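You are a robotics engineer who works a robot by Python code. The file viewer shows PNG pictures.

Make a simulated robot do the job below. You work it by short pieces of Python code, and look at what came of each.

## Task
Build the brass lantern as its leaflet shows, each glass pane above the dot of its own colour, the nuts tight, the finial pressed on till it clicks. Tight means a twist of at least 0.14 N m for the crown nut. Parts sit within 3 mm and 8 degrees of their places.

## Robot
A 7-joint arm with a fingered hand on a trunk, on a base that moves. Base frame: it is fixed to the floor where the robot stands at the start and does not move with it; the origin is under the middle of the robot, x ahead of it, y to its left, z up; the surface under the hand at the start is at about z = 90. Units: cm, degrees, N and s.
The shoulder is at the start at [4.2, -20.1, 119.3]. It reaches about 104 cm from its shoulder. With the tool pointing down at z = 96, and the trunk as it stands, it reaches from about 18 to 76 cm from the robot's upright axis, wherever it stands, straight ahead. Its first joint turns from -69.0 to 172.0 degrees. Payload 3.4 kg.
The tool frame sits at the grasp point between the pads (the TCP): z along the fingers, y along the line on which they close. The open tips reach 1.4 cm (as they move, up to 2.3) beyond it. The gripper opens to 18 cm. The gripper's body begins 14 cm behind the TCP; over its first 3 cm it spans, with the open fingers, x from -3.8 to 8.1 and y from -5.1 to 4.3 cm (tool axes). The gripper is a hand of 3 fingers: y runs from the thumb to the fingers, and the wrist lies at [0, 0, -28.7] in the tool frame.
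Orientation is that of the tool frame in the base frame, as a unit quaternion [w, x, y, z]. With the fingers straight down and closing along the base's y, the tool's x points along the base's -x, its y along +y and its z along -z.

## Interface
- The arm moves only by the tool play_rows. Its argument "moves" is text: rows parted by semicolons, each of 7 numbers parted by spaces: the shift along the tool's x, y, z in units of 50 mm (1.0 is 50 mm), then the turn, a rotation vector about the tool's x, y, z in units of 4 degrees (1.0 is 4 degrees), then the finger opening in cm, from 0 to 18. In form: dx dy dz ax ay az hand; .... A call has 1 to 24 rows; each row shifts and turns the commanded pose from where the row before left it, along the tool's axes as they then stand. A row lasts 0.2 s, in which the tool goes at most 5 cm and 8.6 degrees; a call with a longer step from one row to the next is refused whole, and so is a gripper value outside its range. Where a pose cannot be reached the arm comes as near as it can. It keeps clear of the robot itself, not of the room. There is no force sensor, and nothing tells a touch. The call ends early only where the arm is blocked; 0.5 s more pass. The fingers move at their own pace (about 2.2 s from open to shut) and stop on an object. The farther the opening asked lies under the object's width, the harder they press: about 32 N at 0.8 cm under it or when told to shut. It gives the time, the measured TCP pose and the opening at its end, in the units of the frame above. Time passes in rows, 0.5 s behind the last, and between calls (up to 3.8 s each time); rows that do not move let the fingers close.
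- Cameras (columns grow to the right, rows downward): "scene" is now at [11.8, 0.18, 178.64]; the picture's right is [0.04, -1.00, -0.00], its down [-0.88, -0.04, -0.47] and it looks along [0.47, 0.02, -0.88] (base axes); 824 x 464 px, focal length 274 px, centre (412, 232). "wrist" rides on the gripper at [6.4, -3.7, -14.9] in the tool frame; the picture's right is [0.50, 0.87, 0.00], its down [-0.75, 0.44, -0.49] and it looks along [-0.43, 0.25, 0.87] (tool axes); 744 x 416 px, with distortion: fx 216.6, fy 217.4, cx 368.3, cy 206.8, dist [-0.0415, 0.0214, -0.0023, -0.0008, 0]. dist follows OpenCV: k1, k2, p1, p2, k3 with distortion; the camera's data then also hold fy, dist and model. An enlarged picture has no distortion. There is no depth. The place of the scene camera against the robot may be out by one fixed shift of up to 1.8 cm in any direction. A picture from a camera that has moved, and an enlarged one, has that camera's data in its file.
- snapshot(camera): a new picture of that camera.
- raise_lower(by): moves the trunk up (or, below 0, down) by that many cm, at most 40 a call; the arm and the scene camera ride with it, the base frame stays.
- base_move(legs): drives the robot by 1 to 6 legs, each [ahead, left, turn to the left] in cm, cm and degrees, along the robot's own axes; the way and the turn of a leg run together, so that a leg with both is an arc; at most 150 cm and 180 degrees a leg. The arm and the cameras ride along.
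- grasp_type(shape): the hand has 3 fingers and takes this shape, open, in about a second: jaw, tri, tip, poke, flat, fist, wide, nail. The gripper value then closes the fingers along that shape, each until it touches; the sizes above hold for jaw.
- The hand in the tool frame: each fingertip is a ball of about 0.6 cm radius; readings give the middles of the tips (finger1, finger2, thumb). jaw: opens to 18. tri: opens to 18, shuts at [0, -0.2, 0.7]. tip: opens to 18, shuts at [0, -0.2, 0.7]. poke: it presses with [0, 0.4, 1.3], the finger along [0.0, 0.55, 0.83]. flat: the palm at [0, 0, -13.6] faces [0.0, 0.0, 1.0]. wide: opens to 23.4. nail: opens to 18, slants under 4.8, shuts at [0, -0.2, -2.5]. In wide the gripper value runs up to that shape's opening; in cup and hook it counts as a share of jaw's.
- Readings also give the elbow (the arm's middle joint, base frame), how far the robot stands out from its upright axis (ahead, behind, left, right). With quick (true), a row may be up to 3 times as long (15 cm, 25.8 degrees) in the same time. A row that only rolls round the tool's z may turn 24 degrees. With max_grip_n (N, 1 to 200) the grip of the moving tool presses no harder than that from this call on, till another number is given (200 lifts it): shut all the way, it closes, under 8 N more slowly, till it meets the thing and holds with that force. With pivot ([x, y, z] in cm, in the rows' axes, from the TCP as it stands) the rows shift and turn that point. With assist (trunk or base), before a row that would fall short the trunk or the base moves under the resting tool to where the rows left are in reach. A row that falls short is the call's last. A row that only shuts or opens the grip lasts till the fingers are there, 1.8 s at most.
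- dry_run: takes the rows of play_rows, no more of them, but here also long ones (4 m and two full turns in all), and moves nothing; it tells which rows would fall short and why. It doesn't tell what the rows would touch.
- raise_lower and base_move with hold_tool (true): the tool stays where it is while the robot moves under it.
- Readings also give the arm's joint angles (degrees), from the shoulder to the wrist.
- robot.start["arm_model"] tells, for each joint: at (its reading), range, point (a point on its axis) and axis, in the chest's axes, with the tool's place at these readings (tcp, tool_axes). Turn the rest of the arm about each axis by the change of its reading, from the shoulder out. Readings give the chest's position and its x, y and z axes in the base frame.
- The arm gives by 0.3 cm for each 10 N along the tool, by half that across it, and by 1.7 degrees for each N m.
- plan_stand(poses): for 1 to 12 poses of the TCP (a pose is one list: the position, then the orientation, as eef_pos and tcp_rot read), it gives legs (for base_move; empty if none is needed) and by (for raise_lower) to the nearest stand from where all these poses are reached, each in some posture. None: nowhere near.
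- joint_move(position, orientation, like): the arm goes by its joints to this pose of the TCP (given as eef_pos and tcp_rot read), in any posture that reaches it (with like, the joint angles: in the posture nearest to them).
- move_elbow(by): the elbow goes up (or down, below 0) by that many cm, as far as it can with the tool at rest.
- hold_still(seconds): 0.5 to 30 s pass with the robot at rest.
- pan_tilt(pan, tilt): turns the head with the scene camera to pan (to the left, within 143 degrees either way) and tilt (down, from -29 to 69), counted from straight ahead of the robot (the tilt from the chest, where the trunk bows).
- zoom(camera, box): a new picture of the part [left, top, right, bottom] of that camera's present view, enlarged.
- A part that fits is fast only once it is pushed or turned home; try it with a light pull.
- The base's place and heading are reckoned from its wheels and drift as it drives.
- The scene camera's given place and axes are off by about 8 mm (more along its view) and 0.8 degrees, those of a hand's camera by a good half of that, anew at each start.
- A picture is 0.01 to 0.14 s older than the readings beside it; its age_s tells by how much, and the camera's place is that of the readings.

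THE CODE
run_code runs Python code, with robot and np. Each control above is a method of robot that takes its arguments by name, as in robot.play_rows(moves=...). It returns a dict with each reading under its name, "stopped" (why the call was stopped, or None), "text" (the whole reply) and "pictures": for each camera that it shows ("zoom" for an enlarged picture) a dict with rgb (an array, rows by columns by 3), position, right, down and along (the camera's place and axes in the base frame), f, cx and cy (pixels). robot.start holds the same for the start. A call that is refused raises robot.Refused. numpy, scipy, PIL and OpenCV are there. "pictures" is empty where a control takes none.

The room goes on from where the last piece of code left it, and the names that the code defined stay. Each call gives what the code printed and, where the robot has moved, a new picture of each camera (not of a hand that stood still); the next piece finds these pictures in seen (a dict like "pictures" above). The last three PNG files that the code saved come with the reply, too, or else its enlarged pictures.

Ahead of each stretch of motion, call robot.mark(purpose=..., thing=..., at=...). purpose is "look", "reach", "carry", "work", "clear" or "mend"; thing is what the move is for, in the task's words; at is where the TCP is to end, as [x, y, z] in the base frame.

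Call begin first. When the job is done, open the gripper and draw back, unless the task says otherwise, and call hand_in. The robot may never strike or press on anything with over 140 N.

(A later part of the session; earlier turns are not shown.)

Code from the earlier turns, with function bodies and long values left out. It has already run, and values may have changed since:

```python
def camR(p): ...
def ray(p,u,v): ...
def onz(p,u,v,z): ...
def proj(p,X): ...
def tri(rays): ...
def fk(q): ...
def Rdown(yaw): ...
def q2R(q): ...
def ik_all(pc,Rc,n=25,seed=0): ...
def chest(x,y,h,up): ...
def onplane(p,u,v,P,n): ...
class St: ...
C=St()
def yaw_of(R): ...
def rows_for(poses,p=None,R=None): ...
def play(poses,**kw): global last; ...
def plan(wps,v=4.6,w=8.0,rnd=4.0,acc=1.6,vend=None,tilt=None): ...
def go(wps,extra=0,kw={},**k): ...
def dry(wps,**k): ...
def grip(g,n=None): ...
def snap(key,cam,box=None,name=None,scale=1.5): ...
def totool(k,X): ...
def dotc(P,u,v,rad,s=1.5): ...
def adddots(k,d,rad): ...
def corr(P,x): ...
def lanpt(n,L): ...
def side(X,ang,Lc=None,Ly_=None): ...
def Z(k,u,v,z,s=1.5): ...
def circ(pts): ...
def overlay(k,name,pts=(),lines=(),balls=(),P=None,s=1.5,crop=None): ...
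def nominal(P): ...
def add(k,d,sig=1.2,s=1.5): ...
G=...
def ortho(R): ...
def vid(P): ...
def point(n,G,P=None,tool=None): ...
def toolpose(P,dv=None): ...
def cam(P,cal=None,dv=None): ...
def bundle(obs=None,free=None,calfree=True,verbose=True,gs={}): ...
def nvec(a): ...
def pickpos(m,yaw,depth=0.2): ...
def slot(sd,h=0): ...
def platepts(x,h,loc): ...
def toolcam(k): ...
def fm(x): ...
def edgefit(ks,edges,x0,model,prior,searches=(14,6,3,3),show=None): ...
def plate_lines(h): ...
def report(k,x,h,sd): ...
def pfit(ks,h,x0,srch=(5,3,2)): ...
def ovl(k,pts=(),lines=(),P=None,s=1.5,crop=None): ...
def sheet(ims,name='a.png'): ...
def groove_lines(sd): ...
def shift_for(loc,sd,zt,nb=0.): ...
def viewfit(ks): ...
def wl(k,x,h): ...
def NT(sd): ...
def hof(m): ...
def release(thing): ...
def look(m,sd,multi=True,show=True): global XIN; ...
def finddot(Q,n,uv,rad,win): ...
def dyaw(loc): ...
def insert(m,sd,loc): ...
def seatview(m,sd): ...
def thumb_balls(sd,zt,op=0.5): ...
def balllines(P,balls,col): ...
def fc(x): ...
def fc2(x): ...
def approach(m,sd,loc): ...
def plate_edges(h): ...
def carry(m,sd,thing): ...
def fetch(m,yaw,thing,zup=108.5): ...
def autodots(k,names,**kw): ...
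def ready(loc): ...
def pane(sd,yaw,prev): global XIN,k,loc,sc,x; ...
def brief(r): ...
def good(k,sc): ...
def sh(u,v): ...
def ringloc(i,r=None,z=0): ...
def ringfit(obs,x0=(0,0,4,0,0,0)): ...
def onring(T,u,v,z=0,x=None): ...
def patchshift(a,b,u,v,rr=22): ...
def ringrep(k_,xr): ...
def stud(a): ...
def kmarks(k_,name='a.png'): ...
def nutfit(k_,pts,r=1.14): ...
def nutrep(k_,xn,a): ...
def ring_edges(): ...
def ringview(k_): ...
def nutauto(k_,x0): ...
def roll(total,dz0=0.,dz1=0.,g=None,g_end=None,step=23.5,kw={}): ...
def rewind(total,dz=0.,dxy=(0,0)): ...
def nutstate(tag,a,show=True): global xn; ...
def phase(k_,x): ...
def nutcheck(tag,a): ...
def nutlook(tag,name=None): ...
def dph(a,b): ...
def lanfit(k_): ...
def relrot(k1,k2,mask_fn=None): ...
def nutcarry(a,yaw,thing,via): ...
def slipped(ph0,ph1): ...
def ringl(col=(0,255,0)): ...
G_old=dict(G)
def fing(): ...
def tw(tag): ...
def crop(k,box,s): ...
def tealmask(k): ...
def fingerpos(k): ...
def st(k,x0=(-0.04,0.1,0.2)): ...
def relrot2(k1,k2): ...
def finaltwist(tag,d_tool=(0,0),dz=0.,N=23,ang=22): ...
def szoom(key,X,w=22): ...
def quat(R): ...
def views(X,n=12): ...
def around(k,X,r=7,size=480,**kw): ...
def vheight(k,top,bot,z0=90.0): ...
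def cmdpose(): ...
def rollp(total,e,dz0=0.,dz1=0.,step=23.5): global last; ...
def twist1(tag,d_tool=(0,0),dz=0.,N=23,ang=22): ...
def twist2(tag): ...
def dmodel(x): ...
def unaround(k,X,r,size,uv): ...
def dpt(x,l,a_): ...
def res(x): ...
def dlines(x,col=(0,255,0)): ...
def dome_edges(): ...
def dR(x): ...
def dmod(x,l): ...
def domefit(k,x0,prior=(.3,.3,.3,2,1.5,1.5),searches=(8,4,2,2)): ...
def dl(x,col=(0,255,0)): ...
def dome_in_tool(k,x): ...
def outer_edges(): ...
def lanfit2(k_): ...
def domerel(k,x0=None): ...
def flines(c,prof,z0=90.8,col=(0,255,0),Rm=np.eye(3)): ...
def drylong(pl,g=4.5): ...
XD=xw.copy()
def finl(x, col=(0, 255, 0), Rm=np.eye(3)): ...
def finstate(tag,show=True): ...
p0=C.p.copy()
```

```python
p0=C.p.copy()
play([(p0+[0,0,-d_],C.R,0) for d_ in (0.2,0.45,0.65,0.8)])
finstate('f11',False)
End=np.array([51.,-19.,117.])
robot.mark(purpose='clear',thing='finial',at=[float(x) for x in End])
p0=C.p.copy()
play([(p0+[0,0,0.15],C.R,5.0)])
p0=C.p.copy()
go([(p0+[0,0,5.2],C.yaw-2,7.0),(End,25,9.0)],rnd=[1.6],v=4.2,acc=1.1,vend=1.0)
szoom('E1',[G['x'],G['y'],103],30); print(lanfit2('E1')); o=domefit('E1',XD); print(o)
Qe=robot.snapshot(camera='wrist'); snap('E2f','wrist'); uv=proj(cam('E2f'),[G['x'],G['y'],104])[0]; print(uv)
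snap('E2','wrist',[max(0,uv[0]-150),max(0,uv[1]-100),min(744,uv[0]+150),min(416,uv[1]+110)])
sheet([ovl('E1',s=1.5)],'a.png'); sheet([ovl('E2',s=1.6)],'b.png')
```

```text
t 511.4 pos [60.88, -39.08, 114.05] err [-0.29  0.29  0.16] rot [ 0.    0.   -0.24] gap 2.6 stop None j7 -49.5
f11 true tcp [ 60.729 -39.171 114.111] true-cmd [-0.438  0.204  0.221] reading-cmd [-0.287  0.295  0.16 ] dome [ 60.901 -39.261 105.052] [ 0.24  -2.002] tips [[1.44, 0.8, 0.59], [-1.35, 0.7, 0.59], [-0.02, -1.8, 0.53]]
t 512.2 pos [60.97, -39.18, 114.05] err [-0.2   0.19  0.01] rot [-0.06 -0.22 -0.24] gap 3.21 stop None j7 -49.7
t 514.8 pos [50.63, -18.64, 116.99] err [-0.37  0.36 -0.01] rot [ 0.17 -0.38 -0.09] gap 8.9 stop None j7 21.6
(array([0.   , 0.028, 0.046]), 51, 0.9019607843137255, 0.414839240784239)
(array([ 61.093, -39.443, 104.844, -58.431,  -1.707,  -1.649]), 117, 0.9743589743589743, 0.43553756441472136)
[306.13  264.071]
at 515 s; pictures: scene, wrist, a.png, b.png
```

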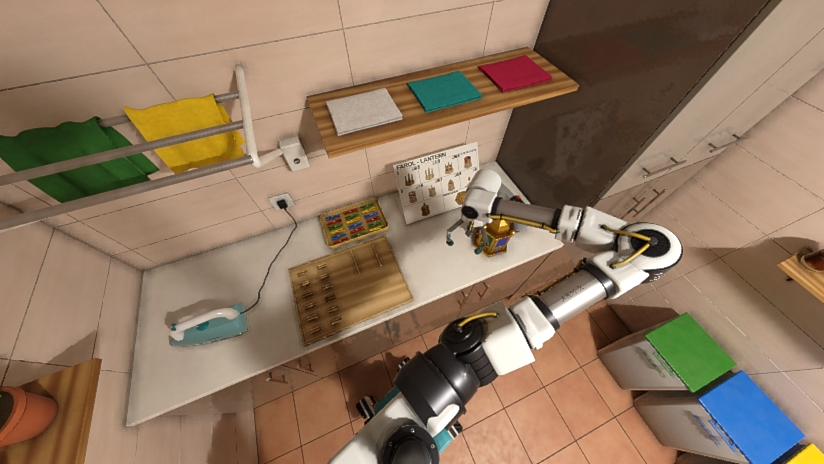

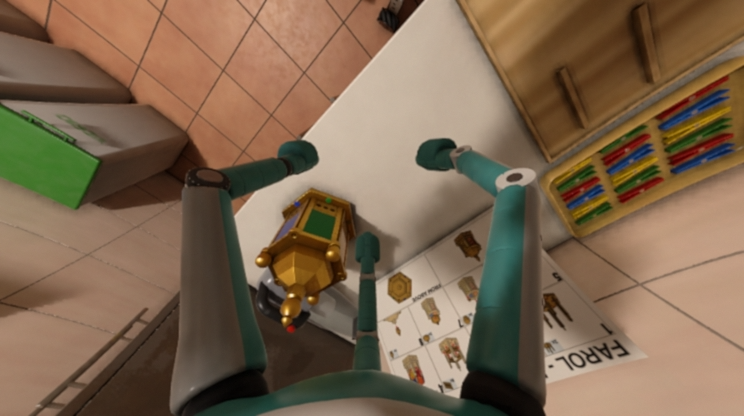

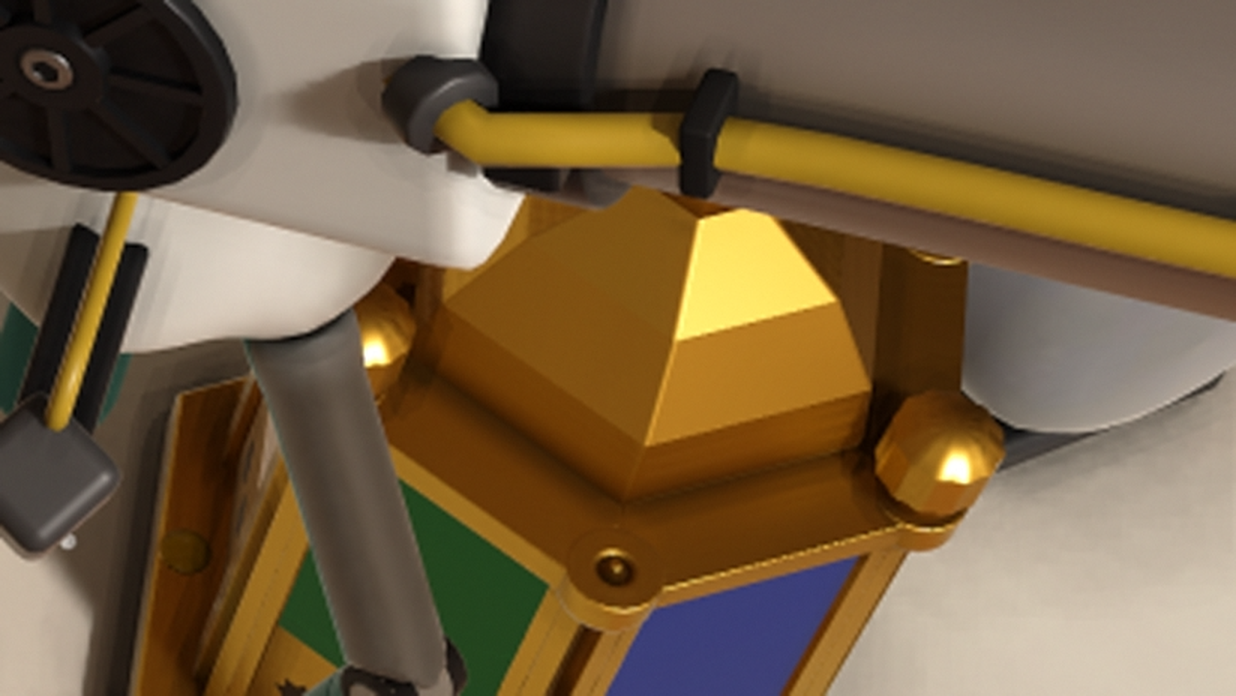

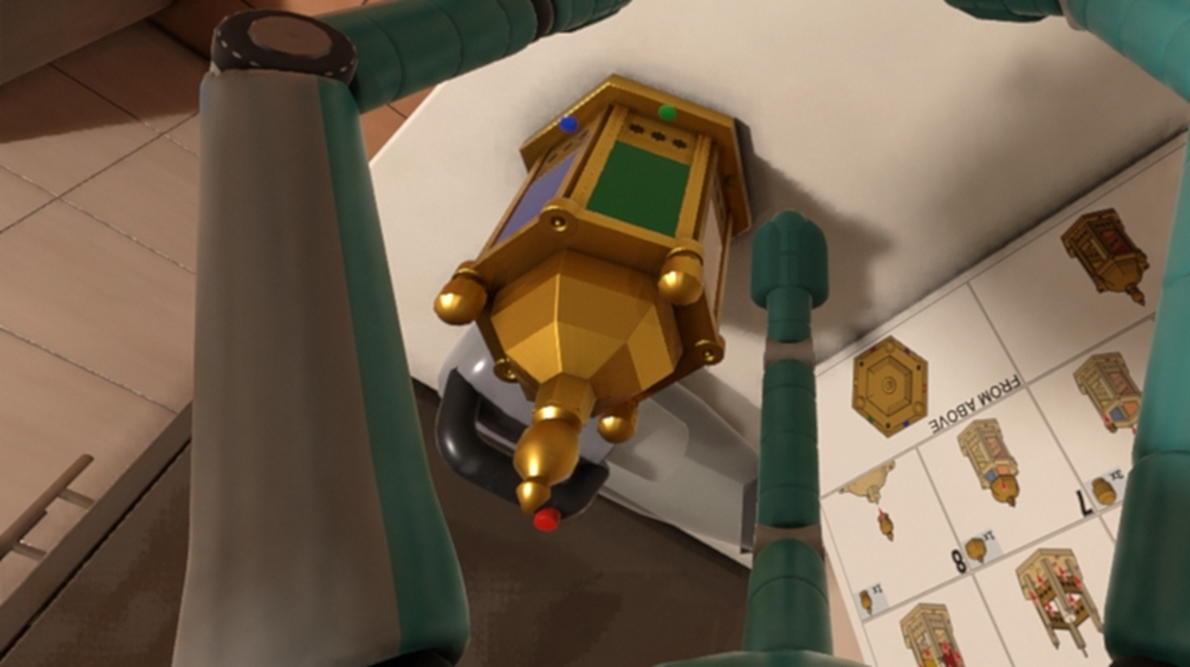

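```python
snap('E3','wrist',[245,232,360,338]); snap('E4','wrist',[250,235,350,290])
l=lanfit2('E3'); o=domefit('E3',XD); print('ring',l,'dome',o, 'rel z',o[0][2]-(G['z']+G['H']+0.9))
sheet([ovl('E3',s=1.7).rotate(180)],'a.png'); sheet([ovl('E4',s=1.7).rotate(180)],'b.png')
xd_=o[0]; top=dmod(xd_,[[0,0,6.3]])[0]
sheet([ovl('E3',s=1.7,lines=dl(xd_)+flines(top[:2],[(0,1.2),(3.45,0.68),(4.55,0.03)],z0=top[2],col=(0,255,255))).rotate(180)],'c.png')
print('lantern moved in all from',G_old['x'],G_old['y'],G_old['yaw'],'to',G['x'],G['y'],G['yaw'])
```

```text
ring (array([-0.183,  0.2  ,  0.023]), 64, 0.984375, 0.46497338524267223) dome (array([ 60.75 , -39.108, 104.931, -58.897,  -0.06 ,  -0.226]), 131, 0.9541984732824428, 0.032819149476015885) rel z 0.014203972838387813
lantern moved in all from 62.54493348075821 -38.29692560945159 -13.945606134089193 to 60.86732397436461 -39.20956098175347 1.6372168224833805
at 515 s; pictures: a.png, b.png, c.png
```

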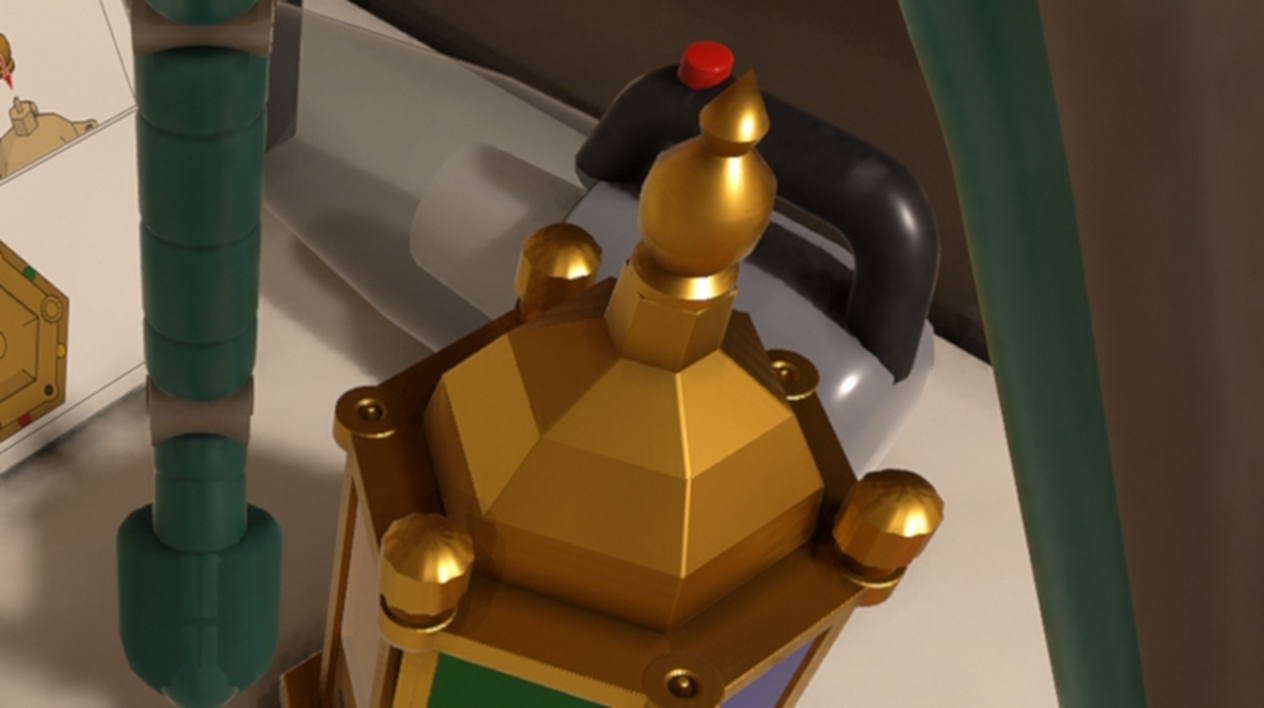

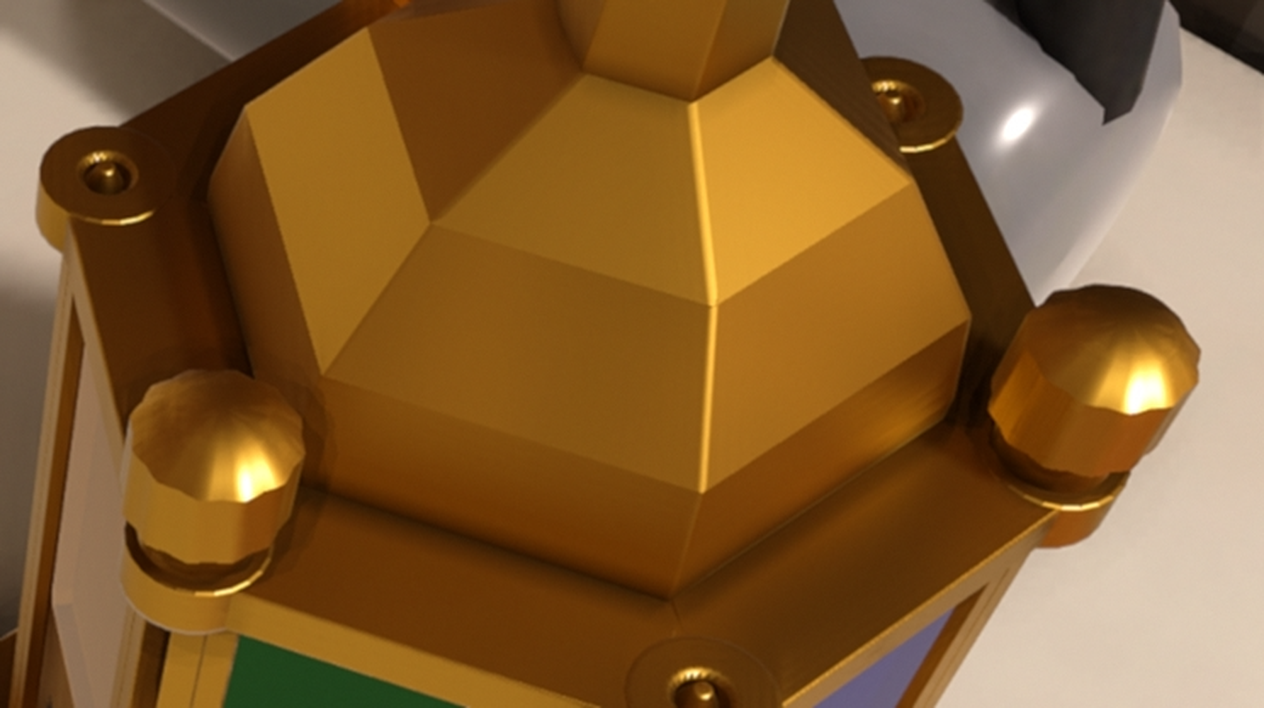

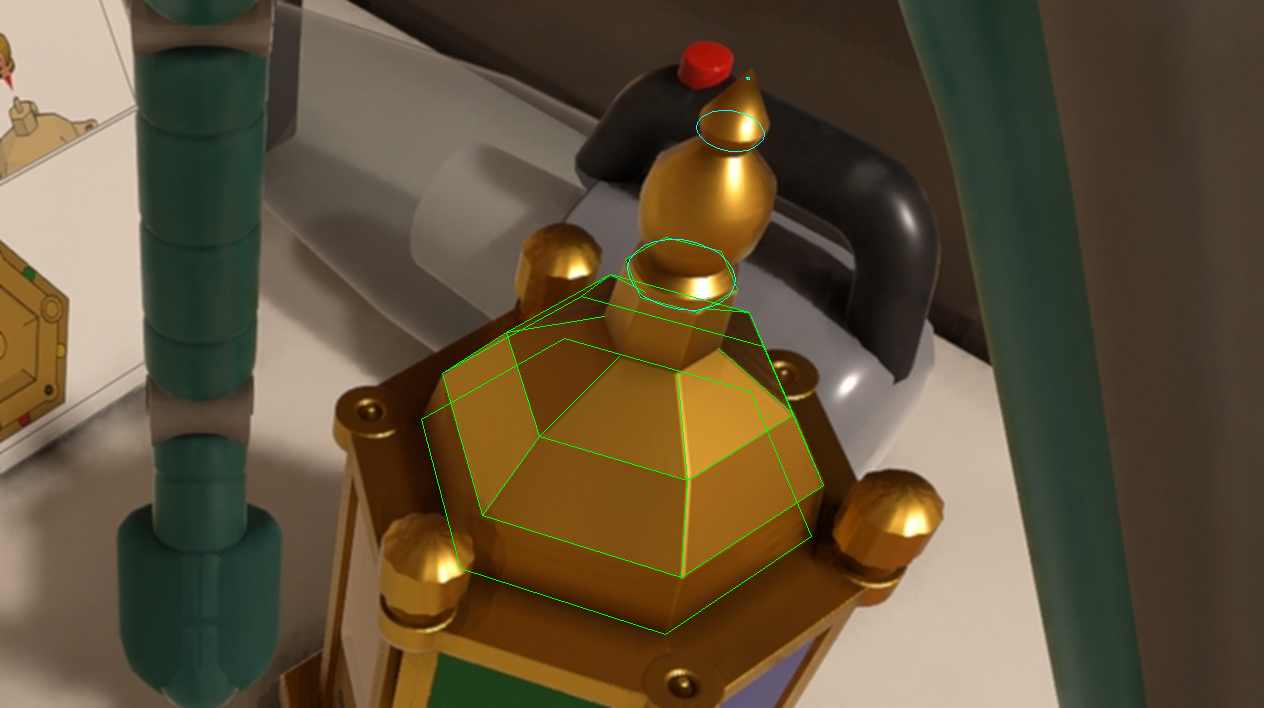

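Request:
hand_in()

```text
Handed in.
```

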